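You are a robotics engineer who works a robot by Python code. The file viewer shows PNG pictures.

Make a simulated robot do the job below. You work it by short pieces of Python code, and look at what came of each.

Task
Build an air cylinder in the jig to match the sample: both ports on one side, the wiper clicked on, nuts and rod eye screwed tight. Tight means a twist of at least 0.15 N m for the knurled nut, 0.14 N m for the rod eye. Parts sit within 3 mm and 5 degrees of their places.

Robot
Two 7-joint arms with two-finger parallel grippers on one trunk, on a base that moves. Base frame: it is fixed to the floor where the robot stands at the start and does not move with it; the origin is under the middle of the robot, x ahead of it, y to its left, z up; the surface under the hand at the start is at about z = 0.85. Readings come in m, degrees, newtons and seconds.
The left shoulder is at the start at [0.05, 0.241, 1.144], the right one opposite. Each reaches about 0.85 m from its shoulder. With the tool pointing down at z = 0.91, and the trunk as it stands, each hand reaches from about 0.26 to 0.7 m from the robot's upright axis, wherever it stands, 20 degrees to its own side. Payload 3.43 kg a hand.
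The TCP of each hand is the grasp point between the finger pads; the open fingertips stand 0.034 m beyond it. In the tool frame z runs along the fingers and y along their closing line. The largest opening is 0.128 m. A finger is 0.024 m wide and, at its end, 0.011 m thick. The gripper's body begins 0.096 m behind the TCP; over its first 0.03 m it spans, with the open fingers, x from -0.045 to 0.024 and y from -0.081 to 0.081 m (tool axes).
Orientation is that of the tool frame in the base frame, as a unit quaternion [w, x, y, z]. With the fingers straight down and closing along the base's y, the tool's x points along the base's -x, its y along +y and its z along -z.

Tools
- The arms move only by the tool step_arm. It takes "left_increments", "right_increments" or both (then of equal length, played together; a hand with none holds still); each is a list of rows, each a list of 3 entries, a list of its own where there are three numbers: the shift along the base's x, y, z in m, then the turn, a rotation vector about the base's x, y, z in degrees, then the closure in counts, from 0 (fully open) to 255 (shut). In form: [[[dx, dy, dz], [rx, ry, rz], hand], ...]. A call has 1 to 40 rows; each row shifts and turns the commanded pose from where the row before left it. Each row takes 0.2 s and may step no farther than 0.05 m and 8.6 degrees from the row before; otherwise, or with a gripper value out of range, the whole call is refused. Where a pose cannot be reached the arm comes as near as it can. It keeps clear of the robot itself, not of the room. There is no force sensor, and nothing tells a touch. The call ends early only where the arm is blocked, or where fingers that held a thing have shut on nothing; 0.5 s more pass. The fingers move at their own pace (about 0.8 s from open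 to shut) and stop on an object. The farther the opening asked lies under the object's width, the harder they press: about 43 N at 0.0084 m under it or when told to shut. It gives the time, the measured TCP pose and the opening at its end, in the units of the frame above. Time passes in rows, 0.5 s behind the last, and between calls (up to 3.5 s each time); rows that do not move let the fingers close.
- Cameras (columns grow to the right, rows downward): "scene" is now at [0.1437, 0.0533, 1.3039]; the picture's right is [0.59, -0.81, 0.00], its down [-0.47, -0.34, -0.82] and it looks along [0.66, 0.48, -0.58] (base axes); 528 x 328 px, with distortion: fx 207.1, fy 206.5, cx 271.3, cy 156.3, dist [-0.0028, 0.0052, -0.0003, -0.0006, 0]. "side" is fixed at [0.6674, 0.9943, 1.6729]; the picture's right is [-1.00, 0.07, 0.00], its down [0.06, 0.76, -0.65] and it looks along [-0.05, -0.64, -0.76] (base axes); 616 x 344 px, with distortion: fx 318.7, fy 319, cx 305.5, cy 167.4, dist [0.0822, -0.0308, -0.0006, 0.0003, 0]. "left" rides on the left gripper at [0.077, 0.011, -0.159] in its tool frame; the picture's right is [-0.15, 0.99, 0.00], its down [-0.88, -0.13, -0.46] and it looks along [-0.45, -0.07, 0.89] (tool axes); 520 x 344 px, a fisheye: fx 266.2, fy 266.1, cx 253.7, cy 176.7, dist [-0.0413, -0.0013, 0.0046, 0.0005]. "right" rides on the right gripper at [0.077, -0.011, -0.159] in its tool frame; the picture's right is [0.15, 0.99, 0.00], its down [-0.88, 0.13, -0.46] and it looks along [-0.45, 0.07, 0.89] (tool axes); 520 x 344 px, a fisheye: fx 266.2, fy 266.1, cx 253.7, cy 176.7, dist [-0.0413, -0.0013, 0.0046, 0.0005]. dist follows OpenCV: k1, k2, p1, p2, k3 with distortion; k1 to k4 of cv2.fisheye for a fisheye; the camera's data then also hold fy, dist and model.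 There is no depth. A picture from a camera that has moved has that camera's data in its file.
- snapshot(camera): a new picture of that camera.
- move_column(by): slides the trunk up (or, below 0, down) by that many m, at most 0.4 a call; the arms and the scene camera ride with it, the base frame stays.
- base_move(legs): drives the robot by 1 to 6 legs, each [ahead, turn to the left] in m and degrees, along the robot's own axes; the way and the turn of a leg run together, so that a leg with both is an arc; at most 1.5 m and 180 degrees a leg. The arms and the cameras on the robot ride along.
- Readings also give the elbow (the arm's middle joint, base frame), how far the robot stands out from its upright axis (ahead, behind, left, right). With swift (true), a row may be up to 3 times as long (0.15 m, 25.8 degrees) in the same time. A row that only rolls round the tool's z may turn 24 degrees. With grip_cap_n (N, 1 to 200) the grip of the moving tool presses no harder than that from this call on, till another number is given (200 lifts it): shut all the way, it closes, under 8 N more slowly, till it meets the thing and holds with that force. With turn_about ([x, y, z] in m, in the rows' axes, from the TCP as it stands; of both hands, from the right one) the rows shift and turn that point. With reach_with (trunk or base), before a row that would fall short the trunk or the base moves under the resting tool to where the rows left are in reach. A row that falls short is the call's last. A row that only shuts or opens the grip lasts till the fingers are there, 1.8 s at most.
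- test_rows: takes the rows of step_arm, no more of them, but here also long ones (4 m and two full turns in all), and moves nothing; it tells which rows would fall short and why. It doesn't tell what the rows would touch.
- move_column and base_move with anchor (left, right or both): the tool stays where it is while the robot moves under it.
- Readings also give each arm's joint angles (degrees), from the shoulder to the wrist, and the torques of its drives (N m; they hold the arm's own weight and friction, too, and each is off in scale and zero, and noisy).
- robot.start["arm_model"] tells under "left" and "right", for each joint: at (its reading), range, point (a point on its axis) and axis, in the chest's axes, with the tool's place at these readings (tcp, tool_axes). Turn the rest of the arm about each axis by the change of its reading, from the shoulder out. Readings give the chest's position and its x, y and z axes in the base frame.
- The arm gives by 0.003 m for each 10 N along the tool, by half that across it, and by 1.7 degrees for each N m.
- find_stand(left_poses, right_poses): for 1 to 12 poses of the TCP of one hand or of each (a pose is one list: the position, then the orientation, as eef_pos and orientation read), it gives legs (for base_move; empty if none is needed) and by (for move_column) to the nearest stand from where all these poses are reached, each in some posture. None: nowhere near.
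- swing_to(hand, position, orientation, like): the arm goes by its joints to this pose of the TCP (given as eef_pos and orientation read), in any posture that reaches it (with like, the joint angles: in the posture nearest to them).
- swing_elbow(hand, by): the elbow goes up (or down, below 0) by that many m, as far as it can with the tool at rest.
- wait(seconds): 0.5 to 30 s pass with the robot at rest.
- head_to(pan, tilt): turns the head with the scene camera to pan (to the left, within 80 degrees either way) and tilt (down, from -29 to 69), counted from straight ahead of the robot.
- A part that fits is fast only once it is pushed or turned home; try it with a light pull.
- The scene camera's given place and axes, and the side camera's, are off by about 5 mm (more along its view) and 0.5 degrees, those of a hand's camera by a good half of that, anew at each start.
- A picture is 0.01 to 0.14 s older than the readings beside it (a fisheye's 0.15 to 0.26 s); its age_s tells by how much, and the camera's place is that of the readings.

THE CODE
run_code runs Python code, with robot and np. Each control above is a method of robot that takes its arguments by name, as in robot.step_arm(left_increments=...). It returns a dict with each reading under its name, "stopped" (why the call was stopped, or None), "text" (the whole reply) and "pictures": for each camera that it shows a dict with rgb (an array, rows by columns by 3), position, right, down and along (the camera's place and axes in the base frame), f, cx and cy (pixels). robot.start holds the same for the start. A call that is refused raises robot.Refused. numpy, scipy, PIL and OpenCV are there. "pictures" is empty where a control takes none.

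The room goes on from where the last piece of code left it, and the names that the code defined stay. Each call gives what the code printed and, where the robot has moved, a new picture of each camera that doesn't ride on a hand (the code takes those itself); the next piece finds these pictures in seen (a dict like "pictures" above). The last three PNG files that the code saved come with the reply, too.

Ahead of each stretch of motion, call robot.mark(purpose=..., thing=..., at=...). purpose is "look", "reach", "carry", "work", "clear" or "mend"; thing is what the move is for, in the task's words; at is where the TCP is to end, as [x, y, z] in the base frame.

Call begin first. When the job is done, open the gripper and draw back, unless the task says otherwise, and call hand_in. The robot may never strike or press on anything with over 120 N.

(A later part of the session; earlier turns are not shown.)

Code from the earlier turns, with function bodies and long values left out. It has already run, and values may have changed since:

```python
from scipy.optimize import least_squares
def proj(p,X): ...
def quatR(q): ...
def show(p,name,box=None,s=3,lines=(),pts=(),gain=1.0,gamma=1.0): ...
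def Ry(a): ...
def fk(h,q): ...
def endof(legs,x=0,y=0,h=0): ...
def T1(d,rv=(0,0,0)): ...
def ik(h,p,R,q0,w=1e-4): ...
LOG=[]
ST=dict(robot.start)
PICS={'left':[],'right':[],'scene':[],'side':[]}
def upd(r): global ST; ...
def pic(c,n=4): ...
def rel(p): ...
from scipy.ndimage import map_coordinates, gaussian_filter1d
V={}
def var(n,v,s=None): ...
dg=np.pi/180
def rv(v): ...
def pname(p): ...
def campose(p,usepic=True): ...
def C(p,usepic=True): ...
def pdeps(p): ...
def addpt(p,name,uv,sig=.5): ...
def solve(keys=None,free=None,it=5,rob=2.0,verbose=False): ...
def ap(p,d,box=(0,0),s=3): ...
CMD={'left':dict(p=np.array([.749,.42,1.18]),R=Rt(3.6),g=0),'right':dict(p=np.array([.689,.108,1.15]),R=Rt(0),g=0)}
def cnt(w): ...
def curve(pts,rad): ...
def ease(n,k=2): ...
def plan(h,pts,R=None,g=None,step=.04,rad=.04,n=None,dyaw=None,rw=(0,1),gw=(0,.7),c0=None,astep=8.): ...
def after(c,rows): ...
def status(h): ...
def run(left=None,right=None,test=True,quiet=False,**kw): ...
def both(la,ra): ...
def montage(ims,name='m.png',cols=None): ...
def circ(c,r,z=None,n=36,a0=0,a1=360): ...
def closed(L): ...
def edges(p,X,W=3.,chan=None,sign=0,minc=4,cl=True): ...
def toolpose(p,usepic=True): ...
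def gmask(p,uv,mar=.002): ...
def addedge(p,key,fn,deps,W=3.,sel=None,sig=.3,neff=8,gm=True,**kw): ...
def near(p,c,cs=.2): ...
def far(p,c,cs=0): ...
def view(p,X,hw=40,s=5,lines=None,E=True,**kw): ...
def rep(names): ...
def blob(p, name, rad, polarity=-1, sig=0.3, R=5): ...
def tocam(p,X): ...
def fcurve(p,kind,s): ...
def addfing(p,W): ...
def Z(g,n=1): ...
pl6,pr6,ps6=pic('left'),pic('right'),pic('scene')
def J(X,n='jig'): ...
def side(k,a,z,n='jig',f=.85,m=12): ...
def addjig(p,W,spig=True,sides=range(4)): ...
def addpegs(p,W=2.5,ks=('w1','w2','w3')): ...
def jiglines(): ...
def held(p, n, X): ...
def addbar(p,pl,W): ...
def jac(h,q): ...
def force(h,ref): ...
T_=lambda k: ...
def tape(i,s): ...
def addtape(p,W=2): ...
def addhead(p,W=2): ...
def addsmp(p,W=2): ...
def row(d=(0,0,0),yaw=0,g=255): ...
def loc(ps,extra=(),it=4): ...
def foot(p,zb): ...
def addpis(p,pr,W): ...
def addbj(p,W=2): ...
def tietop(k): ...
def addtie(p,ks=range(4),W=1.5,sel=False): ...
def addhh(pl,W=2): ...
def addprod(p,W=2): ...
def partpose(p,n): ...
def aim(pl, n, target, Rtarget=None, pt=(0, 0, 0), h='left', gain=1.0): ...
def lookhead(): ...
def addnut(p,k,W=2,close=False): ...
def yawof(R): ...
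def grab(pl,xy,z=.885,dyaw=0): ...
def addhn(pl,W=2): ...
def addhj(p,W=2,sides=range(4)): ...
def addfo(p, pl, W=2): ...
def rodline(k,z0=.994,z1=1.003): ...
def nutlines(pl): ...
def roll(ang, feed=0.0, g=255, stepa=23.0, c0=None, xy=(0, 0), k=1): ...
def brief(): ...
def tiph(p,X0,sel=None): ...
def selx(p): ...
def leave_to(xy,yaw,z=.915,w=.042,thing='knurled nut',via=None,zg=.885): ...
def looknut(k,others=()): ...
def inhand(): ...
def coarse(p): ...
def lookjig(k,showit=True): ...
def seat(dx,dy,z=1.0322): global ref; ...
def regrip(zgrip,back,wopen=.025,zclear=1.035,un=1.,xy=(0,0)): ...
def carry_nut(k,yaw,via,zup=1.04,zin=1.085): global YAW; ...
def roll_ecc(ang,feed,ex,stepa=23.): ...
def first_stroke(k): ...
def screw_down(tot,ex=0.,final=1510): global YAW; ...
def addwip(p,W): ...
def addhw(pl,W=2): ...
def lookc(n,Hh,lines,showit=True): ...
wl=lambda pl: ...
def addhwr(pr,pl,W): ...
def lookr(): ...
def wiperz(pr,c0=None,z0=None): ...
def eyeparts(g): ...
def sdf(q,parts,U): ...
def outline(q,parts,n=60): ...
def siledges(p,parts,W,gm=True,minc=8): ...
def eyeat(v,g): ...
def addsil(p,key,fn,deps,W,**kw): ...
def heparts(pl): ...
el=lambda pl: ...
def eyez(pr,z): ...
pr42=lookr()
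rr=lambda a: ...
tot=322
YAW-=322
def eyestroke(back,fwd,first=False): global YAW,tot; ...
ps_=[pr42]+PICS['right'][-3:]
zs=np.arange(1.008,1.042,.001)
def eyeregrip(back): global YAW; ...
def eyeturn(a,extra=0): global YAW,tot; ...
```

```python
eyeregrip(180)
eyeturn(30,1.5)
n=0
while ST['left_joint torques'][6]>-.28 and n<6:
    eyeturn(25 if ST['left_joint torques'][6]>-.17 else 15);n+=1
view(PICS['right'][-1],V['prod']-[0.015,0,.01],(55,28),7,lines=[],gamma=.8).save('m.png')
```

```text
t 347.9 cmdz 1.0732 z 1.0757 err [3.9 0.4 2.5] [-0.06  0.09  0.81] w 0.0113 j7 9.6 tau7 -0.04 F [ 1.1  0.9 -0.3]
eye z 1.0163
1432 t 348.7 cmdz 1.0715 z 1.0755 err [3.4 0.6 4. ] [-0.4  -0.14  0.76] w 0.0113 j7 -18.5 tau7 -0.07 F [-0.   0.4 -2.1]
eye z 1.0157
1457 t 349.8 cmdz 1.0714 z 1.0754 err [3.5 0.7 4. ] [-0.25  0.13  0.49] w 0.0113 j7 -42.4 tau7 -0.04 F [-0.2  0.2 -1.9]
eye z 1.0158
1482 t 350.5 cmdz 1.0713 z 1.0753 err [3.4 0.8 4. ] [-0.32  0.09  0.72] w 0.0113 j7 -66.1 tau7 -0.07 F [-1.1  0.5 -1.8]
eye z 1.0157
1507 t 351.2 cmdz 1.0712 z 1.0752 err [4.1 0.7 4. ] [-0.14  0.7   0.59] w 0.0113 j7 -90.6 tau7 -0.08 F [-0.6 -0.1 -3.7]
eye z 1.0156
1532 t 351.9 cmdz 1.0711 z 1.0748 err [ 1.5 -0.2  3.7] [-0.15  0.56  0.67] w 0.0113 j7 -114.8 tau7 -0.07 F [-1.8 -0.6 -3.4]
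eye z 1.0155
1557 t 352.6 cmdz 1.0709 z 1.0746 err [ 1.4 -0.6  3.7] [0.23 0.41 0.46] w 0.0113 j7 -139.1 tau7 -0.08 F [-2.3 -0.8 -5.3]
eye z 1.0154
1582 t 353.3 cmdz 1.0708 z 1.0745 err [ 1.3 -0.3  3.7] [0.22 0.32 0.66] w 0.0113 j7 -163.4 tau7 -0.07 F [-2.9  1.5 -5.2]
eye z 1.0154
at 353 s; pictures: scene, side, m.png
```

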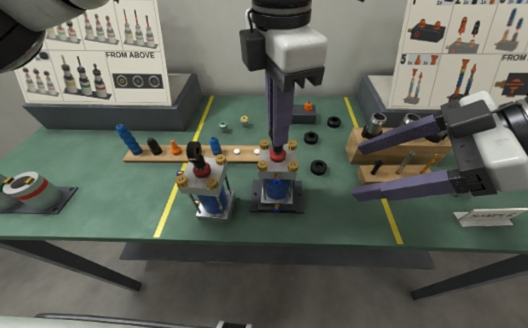

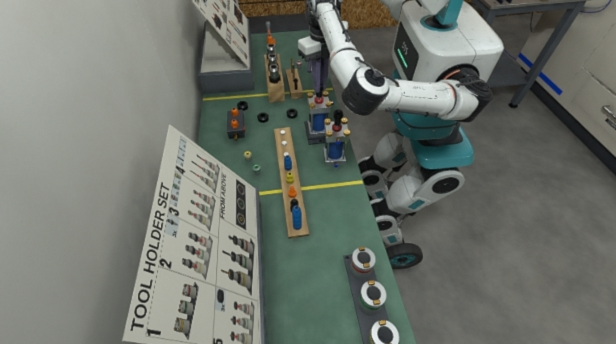

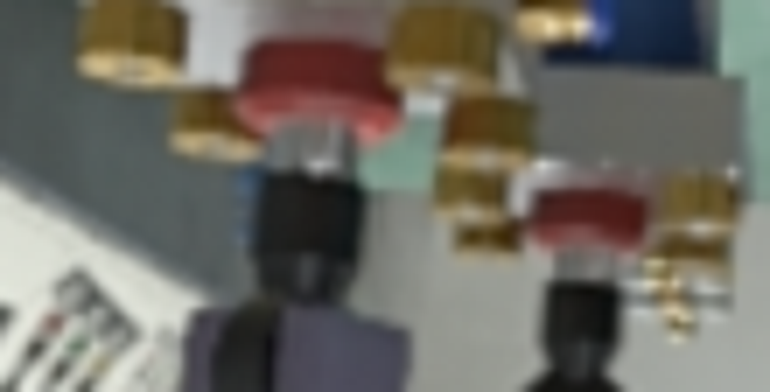

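```python
def eyez2(pr,c0,z):
    q=C(pr)
    for W in(2.5,1.5):
        c=np.array([*c0,z]);X=circ(c,.01,n=90);E,N,ok=edges(pr,X,W,chan=(.5,.25,.25),sign=1);ok&=near(pr,c,.75)(X)
        z=least_squares(lambda v:np.sum((proj(q,circ(c,.01,v[0],n=90)[ok])-E[ok])*N[ok],1),[z],x_scale=1e-3,loss='soft_l1',f_scale=.3).x[0]
    return z
for p in [pr42]+PICS['right'][-14:]:
    a=(eyez2(p,V['prod2'][:2],p['rd']['left_eef_pos'][2]-.06)-V['hjz'][0])*1e3;b=(eyez2(p,V['smp'][:2],1.0085)-V['smpG'][0])*1e3;wa=wiperz(p);wb=wiperz(p,V['smp'][:2],V['smpG'][0])
    print(p['rd']['t'],'jig %.2f wiper %.1f diff %.2f | sample %.2f wiper %.1f diff %.2f'%(a,wa,a-wa,b,wb,b-wb))
```

```text
308.9 jig 30.45 wiper 1.3 diff 29.15 | sample 22.96 wiper 1.3 diff 21.66
313.0 jig 28.74 wiper 1.3 diff 27.44 | sample 22.91 wiper 1.2 diff 21.71
322.8 jig 27.05 wiper 0.6 diff 26.45 | sample 23.10 wiper 1.2 diff 21.90
333.2 jig 26.53 wiper 1.3 diff 25.23 | sample 22.93 wiper 1.2 diff 21.73
338.9 jig 26.31 wiper 1.3 diff 25.01 | sample 22.88 wiper 1.2 diff 21.68
342.7 jig 25.09 wiper 1.3 diff 23.79 | sample 23.03 wiper 1.3 diff 21.73
344.0 jig 23.90 wiper 1.2 diff 22.70 | sample 23.03 wiper 1.3 diff 21.73
347.9 jig 24.56 wiper 1.3 diff 23.26 | sample 22.88 wiper 1.2 diff 21.68
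348.7 jig 24.01 wiper 1.3 diff 22.71 | sample 22.94 wiper 1.2 diff 21.74
349.8 jig 24.03 wiper 1.3 diff 22.73 | sample 22.97 wiper 1.2 diff 21.77
350.5 jig 24.01 wiper 1.3 diff 22.71 | sample 22.90 wiper 1.1 diff 21.80
351.2 jig 23.92 wiper 1.2 diff 22.72 | sample 22.88 wiper 1.1 diff 21.78
351.9 jig 23.77 wiper 1.3 diff 22.47 | sample 22.94 wiper 1.2 diff 21.74
352.6 jig 23.68 wiper 1.2 diff 22.48 | sample 22.74 wiper 1.0 diff 21.74
353.3 jig 23.64 wiper 1.2 diff 22.44 | sample 22.86 wiper 1.1 diff 21.76
at 353 s; pictures: none, as the robot has not moved
```

```python
eyeregrip(360)
eyeturn(140,1.3)
n=140
while ST['left_joint torques'][6]>-.28 and n<=325:
    a=35 if ST['left_joint torques'][6]>-.16 else 15
    eyeturn(a);n+=a
p=PICS['right'][-1];print((eyez2(p,V['prod2'][:2],1.0147)-V['hjz'][0])*1e3-wiperz(p))
```

```text
t 358.6 cmdz 1.0723 z 1.073 err [4.1 1.3 0.7] [-0.07  0.5   0.5 ] w 0.0113 j7 172.1 tau7 -0.02 F [ 2.5  1.1 -4.3]
eye z 1.0154
1722 t 360.8 cmdz 1.0703 z 1.0729 err [ 3.3 -0.1  2.6] [ 0.05 -0.26  0.46] w 0.0113 j7 49.5 tau7 -0.09 F [-0.7  0.4 -4.7]
eye z 1.015
1757 t 361.5 cmdz 1.0702 z 1.0739 err [ 1.9 -0.2  3.7] [-0.28 -0.32  0.69] w 0.0113 j7 16.7 tau7 -0.11 F [-0.7  2.2 -2.8]
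eye z 1.015
1792 t 362.4 cmdz 1.0700 z 1.0739 err [ 2.  -0.4  3.9] [-0.39  0.02  0.84] w 0.0113 j7 -16.9 tau7 -0.12 F [ 0.5  1.9 -2.2]
eye z 1.0151
1827 t 363.2 cmdz 1.0698 z 1.0732 err [2.3 0.1 3.4] [-0.51  0.18  0.59] w 0.0113 j7 -50.6 tau7 -0.11 F [-0.6  1.2 -2.1]
eye z 1.0151
1862 t 364.1 cmdz 1.0696 z 1.0731 err [ 2.1 -0.4  3.5] [-0.13  0.45  0.32] w 0.0113 j7 -84.8 tau7 -0.12 F [ 0.5  0.5 -1. ]
eye z 1.0152
1897 t 364.9 cmdz 1.0695 z 1.0731 err [2.6 0.1 3.6] [-0.15  0.46  0.7 ] w 0.0113 j7 -118.8 tau7 -0.11 F [-0.2 -0.4 -2. ]
eye z 1.0151
1932 t 365.8 cmdz 1.0693 z 1.0729 err [2.6 0.3 3.6] [0.06 0.26 0.51] w 0.0113 j7 -153.0 tau7 -0.12 F [-0.5  0.4 -2.9]
eye z 1.0148
21.837882955869173
at 366 s; pictures: scene, side
```

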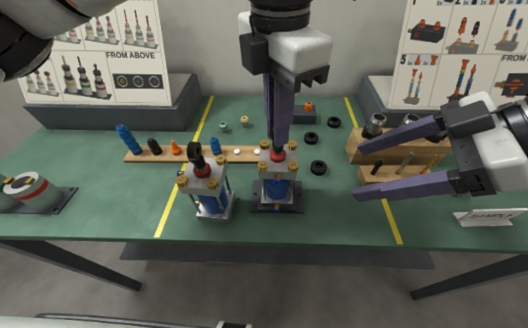

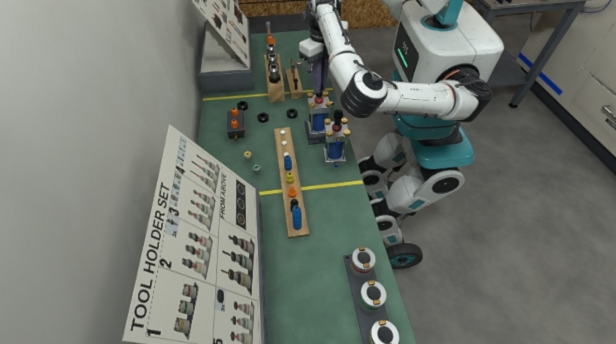

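```python
tot=1600
eyeregrip(180)
run([row((0,0,-2))]*5,quiet=True);brief()
n=0
while n<100:
    run(roll(16,0,stepa=8.),quiet=True);n+=16;YAW-=16;print(n,end=' ');brief()
    if ST['left_joint torques'][6]<-.38: break
    if n>=48 and LOG[-1]['left_joint torques'][6]>LOG[-3]['left_joint torques'][6]-.03: break
```

```text
t 369.7 cmdz 1.0722 z 1.075 err [2.2 0.6 2.8] [-0.25 -0.09  0.51] w 0.0113 j7 19.9 tau7 -0.02 F [ 1.2  1.3 -0.4]
eye z 1.015
t 370.9 cmdz 1.0622 z 1.0749 err [ 2.   0.4 12.7] [-0.2  -0.25  0.61] w 0.0113 j7 19.5 tau7 0.05 F [  2.1  -2.  -21. ]
16 t 371.8 cmdz 1.0622 z 1.0748 err [ 2.4  0.4 12.6] [-0.42 -0.2   1.19] w 0.0113 j7 5.1 tau7 -0.2 F [  2.1  -2.5 -19.9]
32 t 372.7 cmdz 1.0622 z 1.0743 err [ 3.1 -0.3 12.1] [-0.7 -0.2  1.1] w 0.0113 j7 -10.4 tau7 -0.2 F [  1.    0.4 -18.7]
48 t 373.4 cmdz 1.0622 z 1.0751 err [ 2.3 -0.4 12.9] [-0.49 -0.    1.13] w 0.0113 j7 -25.2 tau7 -0.24 F [ -0.4  -0.1 -18.7]
64 t 374.1 cmdz 1.0622 z 1.075 err [ 2.4 -0.6 12.8] [-0.66  0.14  1.6 ] w 0.0113 j7 -40.4 tau7 -0.28 F [ -1.1  -1.  -20.4]
80 t 374.8 cmdz 1.0622 z 1.075 err [ 2.5 -0.6 12.8] [-0.72  0.12  1.28] w 0.0113 j7 -55.7 tau7 -0.25 F [ -1.3  -0.6 -18.1]
at 375 s; pictures: scene, side
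```

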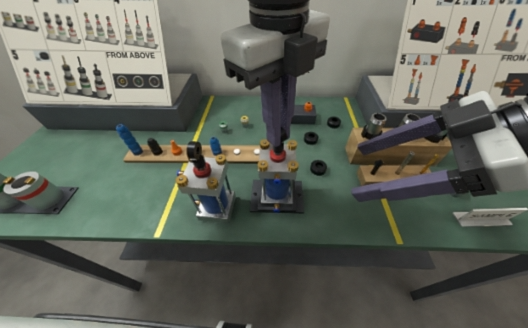

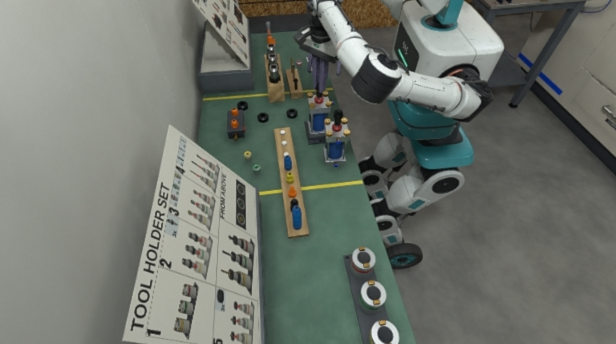

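```python
run([row((0,0,-1.75))]*4,quiet=True);brief()
for i in range(3):
    run(roll(24,0,stepa=8.),quiet=True);YAW-=24;brief()
    if ST['left_joint torques'][6]<-.5: break
p=lookr();print((eyez2(p,V['prod2'][:2],1.0147)-V['hjz'][0])*1e3-wiperz(p),wiperz(p),YAW,yawof(CMD['left']['R']))
```

```text
t 375.9 cmdz 1.0552 z 1.0749 err [ 2.4 -0.6 19.7] [-0.63 -0.09  1.18] w 0.0113 j7 -56.2 tau7 -0.12 F [ -0.2  -0.9 -32. ]
t 377.1 cmdz 1.0552 z 1.0747 err [ 2.7 -0.8 19.5] [-0.42  0.03  1.54] w 0.0113 j7 -79.0 tau7 -0.27 F [  0.6  -3.1 -31.3]
t 378.1 cmdz 1.0552 z 1.0746 err [ 2.7 -0.9 19.4] [-0.43 -0.17  1.77] w 0.0113 j7 -101.5 tau7 -0.4 F [ -1.9  -2.8 -31.1]
t 379.2 cmdz 1.0552 z 1.0731 err [ 2.  -0.6 17.9] [-0.35  0.07  1.76] w 0.0113 j7 -125.4 tau7 -0.37 F [ -0.5  -1.9 -30.5]
22.249387908242635 0.7 -206 154.00062803543327
at 379 s; pictures: scene, side
```

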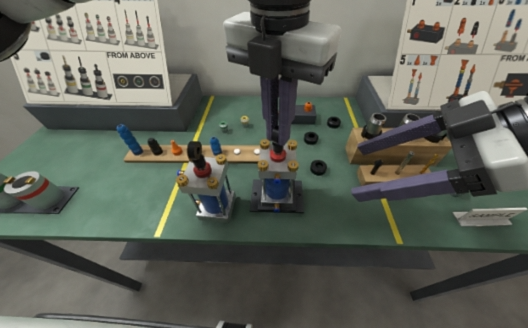

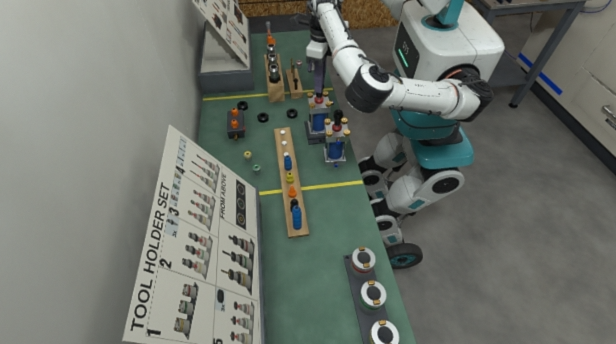

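```python
run([row((0,0,4))]*4,quiet=True)
eyeregrip(180)
a=YAW-(V['hj'][2]/dg-90.9)
run([row((0,0,-1.8))]+roll(a,0,stepa=15)+Z(255),quiet=True);YAW-=a;brief();print(YAW,yawof(quatR(ST['left_orientation'])))
pl42=pic('left');view(pl42,[.563,.12,1.01],(75,65),4,lines=[]).save('m.png')
```

```text
t 384.7 cmdz 1.0722 z 1.0743 err [ 4.1 -0.5  2.1] [-0.07 -0.23  0.57] w 0.0113 j7 45.1 tau7 0.0 F [ 1.   2.  -0.2]
eye z 1.0149
t 386.6 cmdz 1.0704 z 1.0732 err [ 2.6 -1.6  2.8] [-0.46 -0.1   0.84] w 0.0113 j7 -11.6 tau7 -0.11 F [ 0.5  3.4 -2. ]
-87.27345166248257 -86.43677401390524
at 387 s; pictures: scene, side, m.png
```

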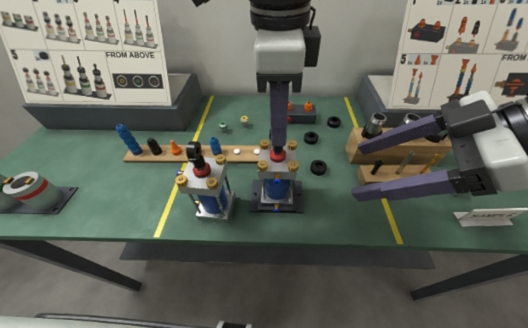

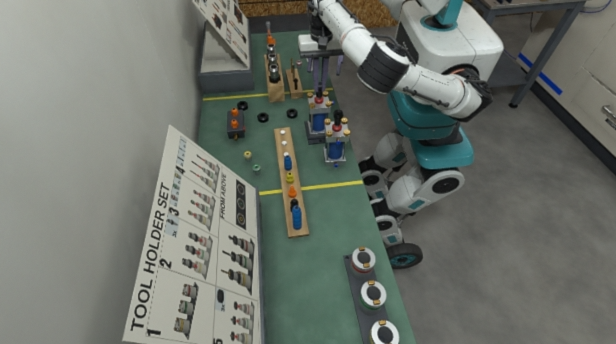

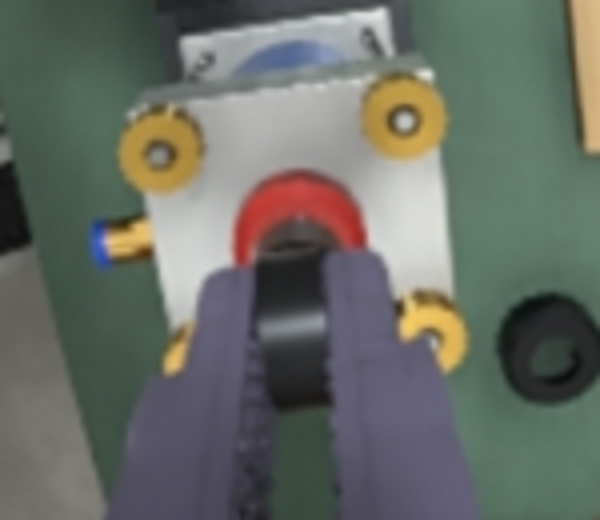

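```python
g=cnt(.032);c=CMD['left']['p'];T=tietop(3)
robot.mark(purpose='clear',thing='rod eye',at=[c[0],c[1],1.11])
run([row((0,0,1.),g=g),row(g=g)],quiet=True)
robot.mark(purpose='reach',thing='knurled nut',at=[T[0],T[1],1.029])
tg=np.array([T[0]-.0015,T[1]+.001,1.0305]);c=CMD['left']['p']
run(plan('left',[[c[0],c[1],1.115],[tg[0],tg[1],1.115],tg],dyaw=-22-YAW,rw=(.2,.6),rad=.012,step=.02)+Z(g,2));YAW=-22
V['hn'][:]=[0,0,.0256,0,0]
pl43,pr44=lookjig(3)
```

```text
left t 392.7 cmd [0.5897 0.0958 1.0305] err mm [2.8 0.5 3. ] deg [ 0.19 -0.32  0.68] w 0.0319 
   q [123.6, 8.0, -110.0, 86.1, 124.0, -80.0, 47.7] tau [12.3, 1.99, 4.99, -3.91, 0.0, -0.04, -0.03] chest z 1.1441
p_left63 [-1.1 -0.8 -0. ] [ 0.03  0.01 -0.05] [0.2 0.2 0.3]
[37.1 -1.5 -1. ] nut bottom - rod top mm [ 0.3  1.8 -7.2] tool [0.5911 0.0963 1.0327] [0.63 0.38] yaw -21.3 err [1.4 0.6 2.2]
at 393 s; pictures: scene, side, m.png
```

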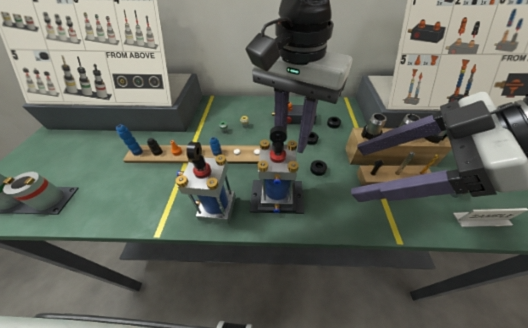

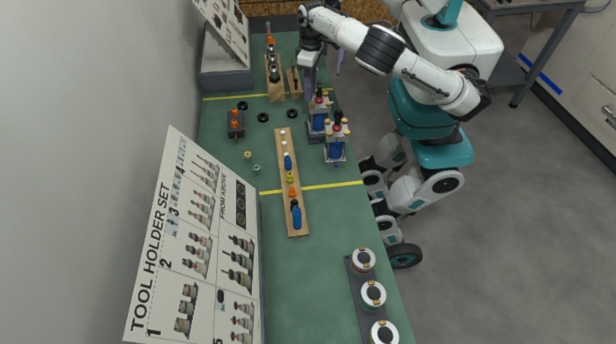

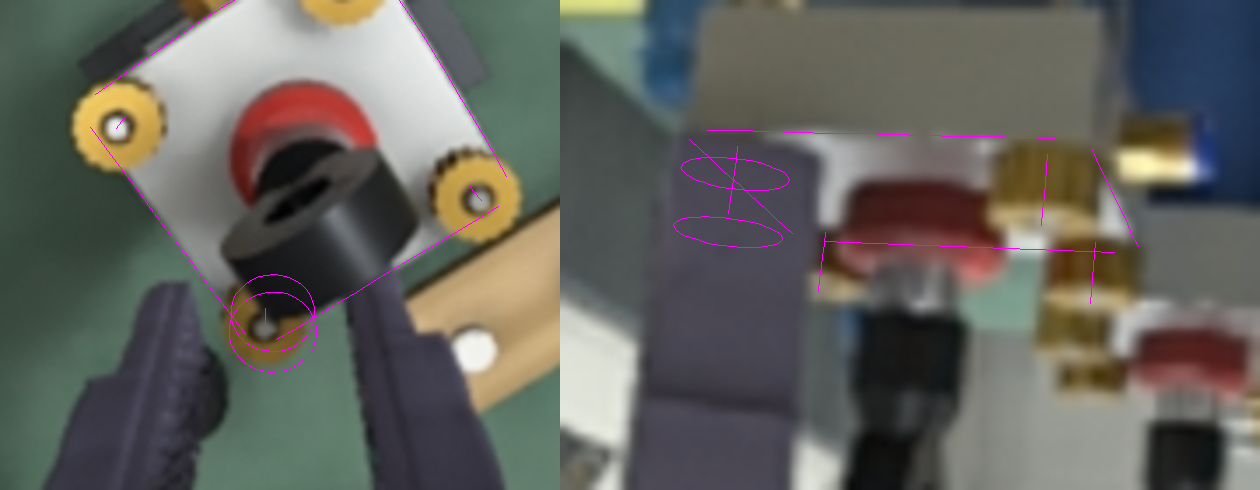

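```python
ref=dict(ST)
run([row((-.15,-.9,-2.),g=g),row((-.15,-.9,-1.8),g=g),row(g=g),row(g=255)],quiet=True);brief()
robot.mark(purpose='work',thing='knurled nut',at=[T[0],T[1],1.029])
for i in range(2):
    run(roll(20,0,stepa=8.),quiet=True);YAW-=20;brief()
    if ST['left_joint torques'][6]<-.38: break
```

```text
t 394.4 cmdz 1.0267 z 1.0283 err [3.8 1.3 1.6] [ 0.19 -0.32  0.8 ] w 0.0169 j7 48.0 tau7 -0.08 F [-0.6  2.7  0.1]
t 395.5 cmdz 1.0267 z 1.0289 err [3.1 0.2 2.2] [-0.18 -0.38  1.4 ] w 0.0177 j7 29.9 tau7 -0.27 F [ 1.4  4.9 -1.1]
t 396.5 cmdz 1.0267 z 1.0295 err [3.6 0.5 2.8] [-0.45 -0.38  1.07] w 0.0165 j7 10.8 tau7 -0.24 F [ 1.4  2.7 -0.9]
at 397 s; pictures: scene, side
```

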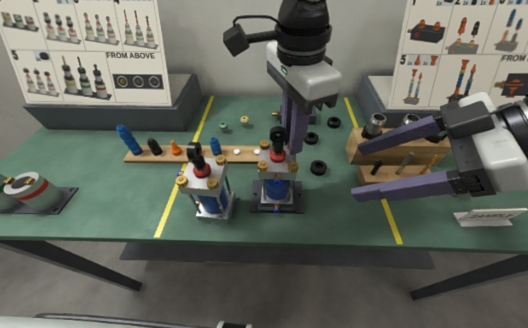

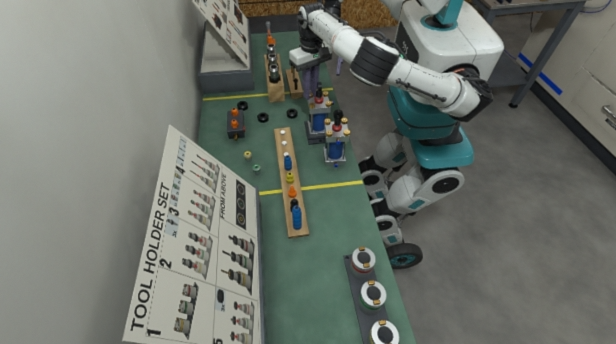

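```python
g=cnt(.028);c=CMD['left']['p']
robot.mark(purpose='clear',thing='air cylinder',at=[.60,.33,1.16])
run([row(g=g)],quiet=True)
run(plan('left',[[c[0],c[1],1.145],(.60,.33,1.16)],dyaw=-20-YAW,g=0,gw=(.4,1),rw=(.3,1),rad=.025,step=.035)+Z(0,2))
plz,prz,psz,pdz=pic('left',6),lookr(),pic('scene',6),pic('side',6)
print('eye',(eyez2(prz,V['prod2'][:2],1.0147)-V['hjz'][0])*1e3,'wiper',wiperz(prz),'sample',(eyez2(prz,V['smp'][:2],1.0085)-V['smpG'][0])*1e3,wiperz(prz,V['smp'][:2],V['smpG'][0]))
montage([view(psz,[.54,.19,.97],(75,55),4,lines=[]),view(prz,[.545,.14,.97],(55,70),3.2,lines=[],gamma=.8).rotate(180),view(plz,[.55,.18,.99],(80,60),3.5,lines=[])])
montage([show(PICS['side'][0],None,(190,30,420,344),2),show(pdz,None,(190,30,420,344),2),show(ps6,None,(0,90,528,260),1.2),],'n.png',cols=3)
```

```text
left t 400.3 cmd [0.6  0.33 1.16] err mm [3.3 1.4 3.3] deg [ 0.1  -0.56  0.77] w 0.128 
   q [136.7, 39.3, -110.6, 87.2, 123.7, -102.2, 25.7] tau [11.13, -2.51, 4.92, -3.47, -0.07, -0.11, -0.05] chest z 1.1448
eye 23.032310501836072 wiper 1.3 sample 22.916030643027273 1.2
at 400 s; pictures: scene, side, m.png, n.png
```

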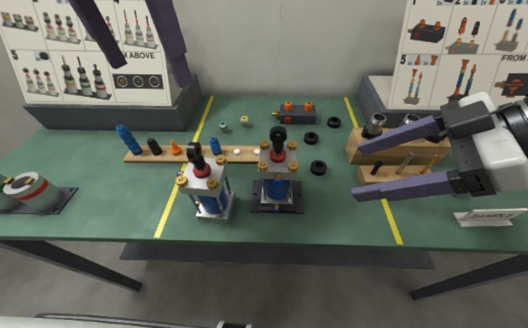

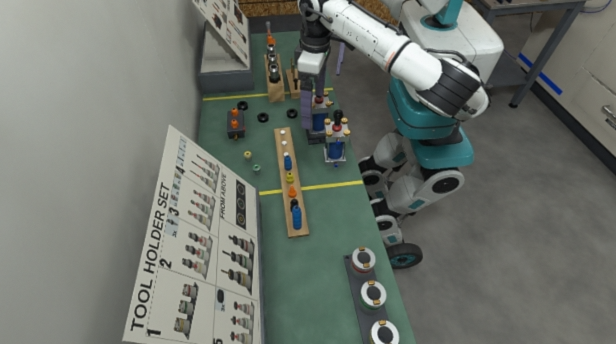

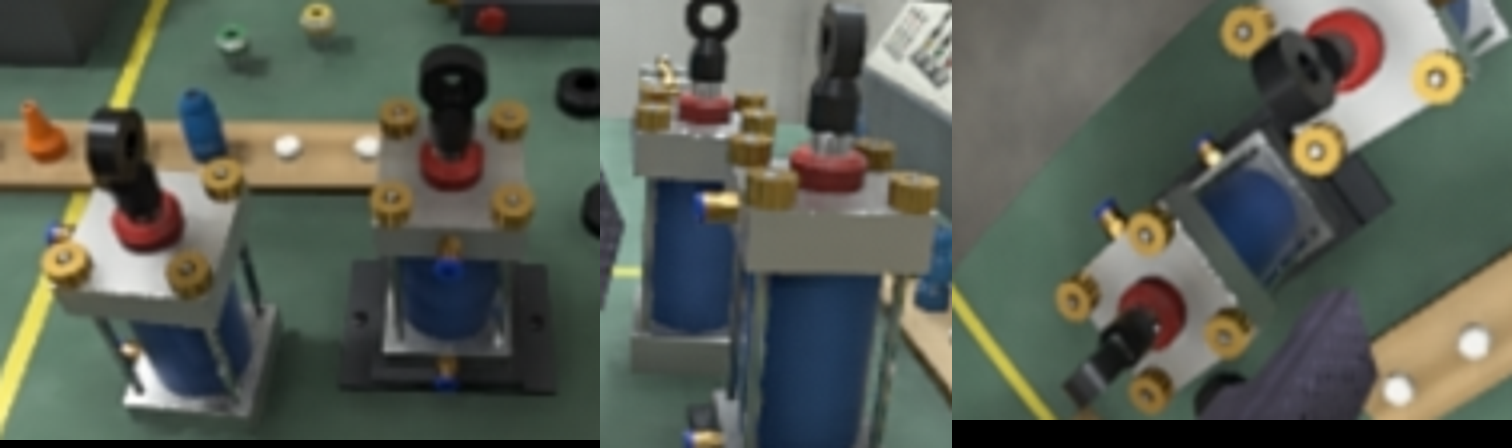

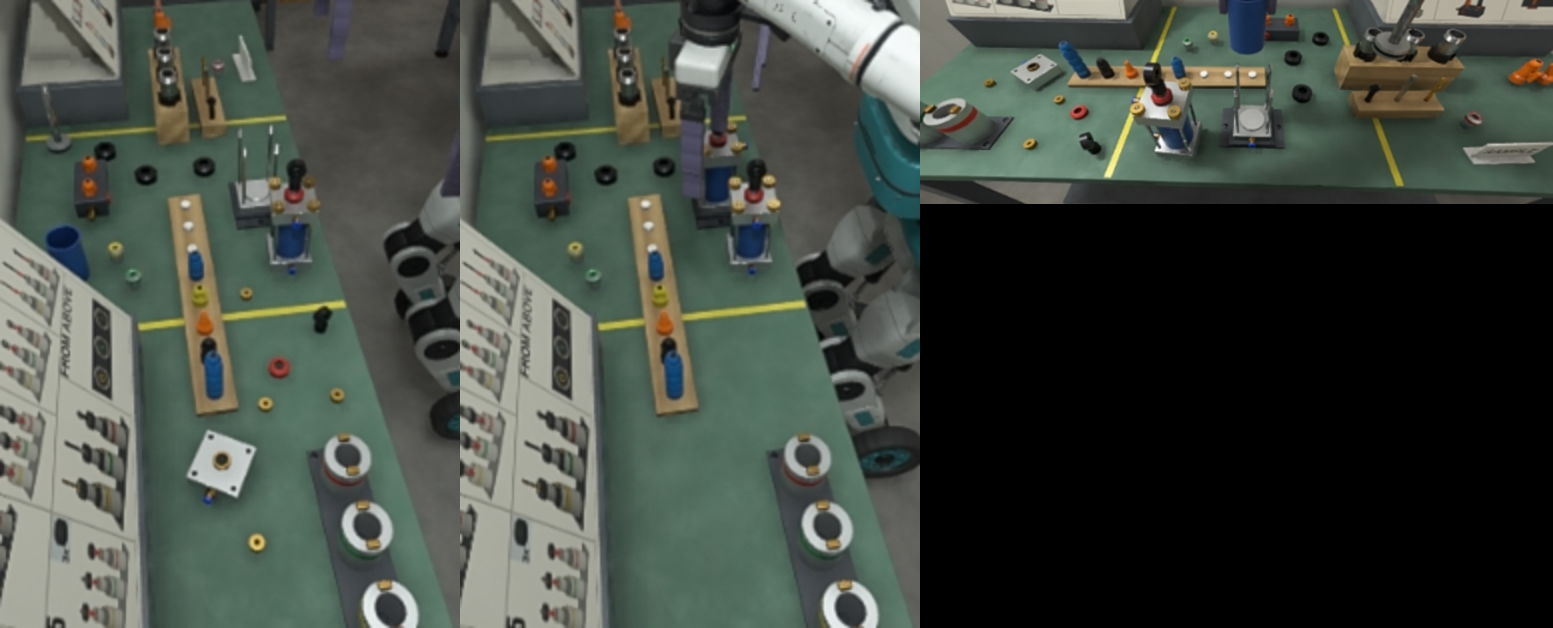

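Request:
hand_in()

```text
Handed in.
```

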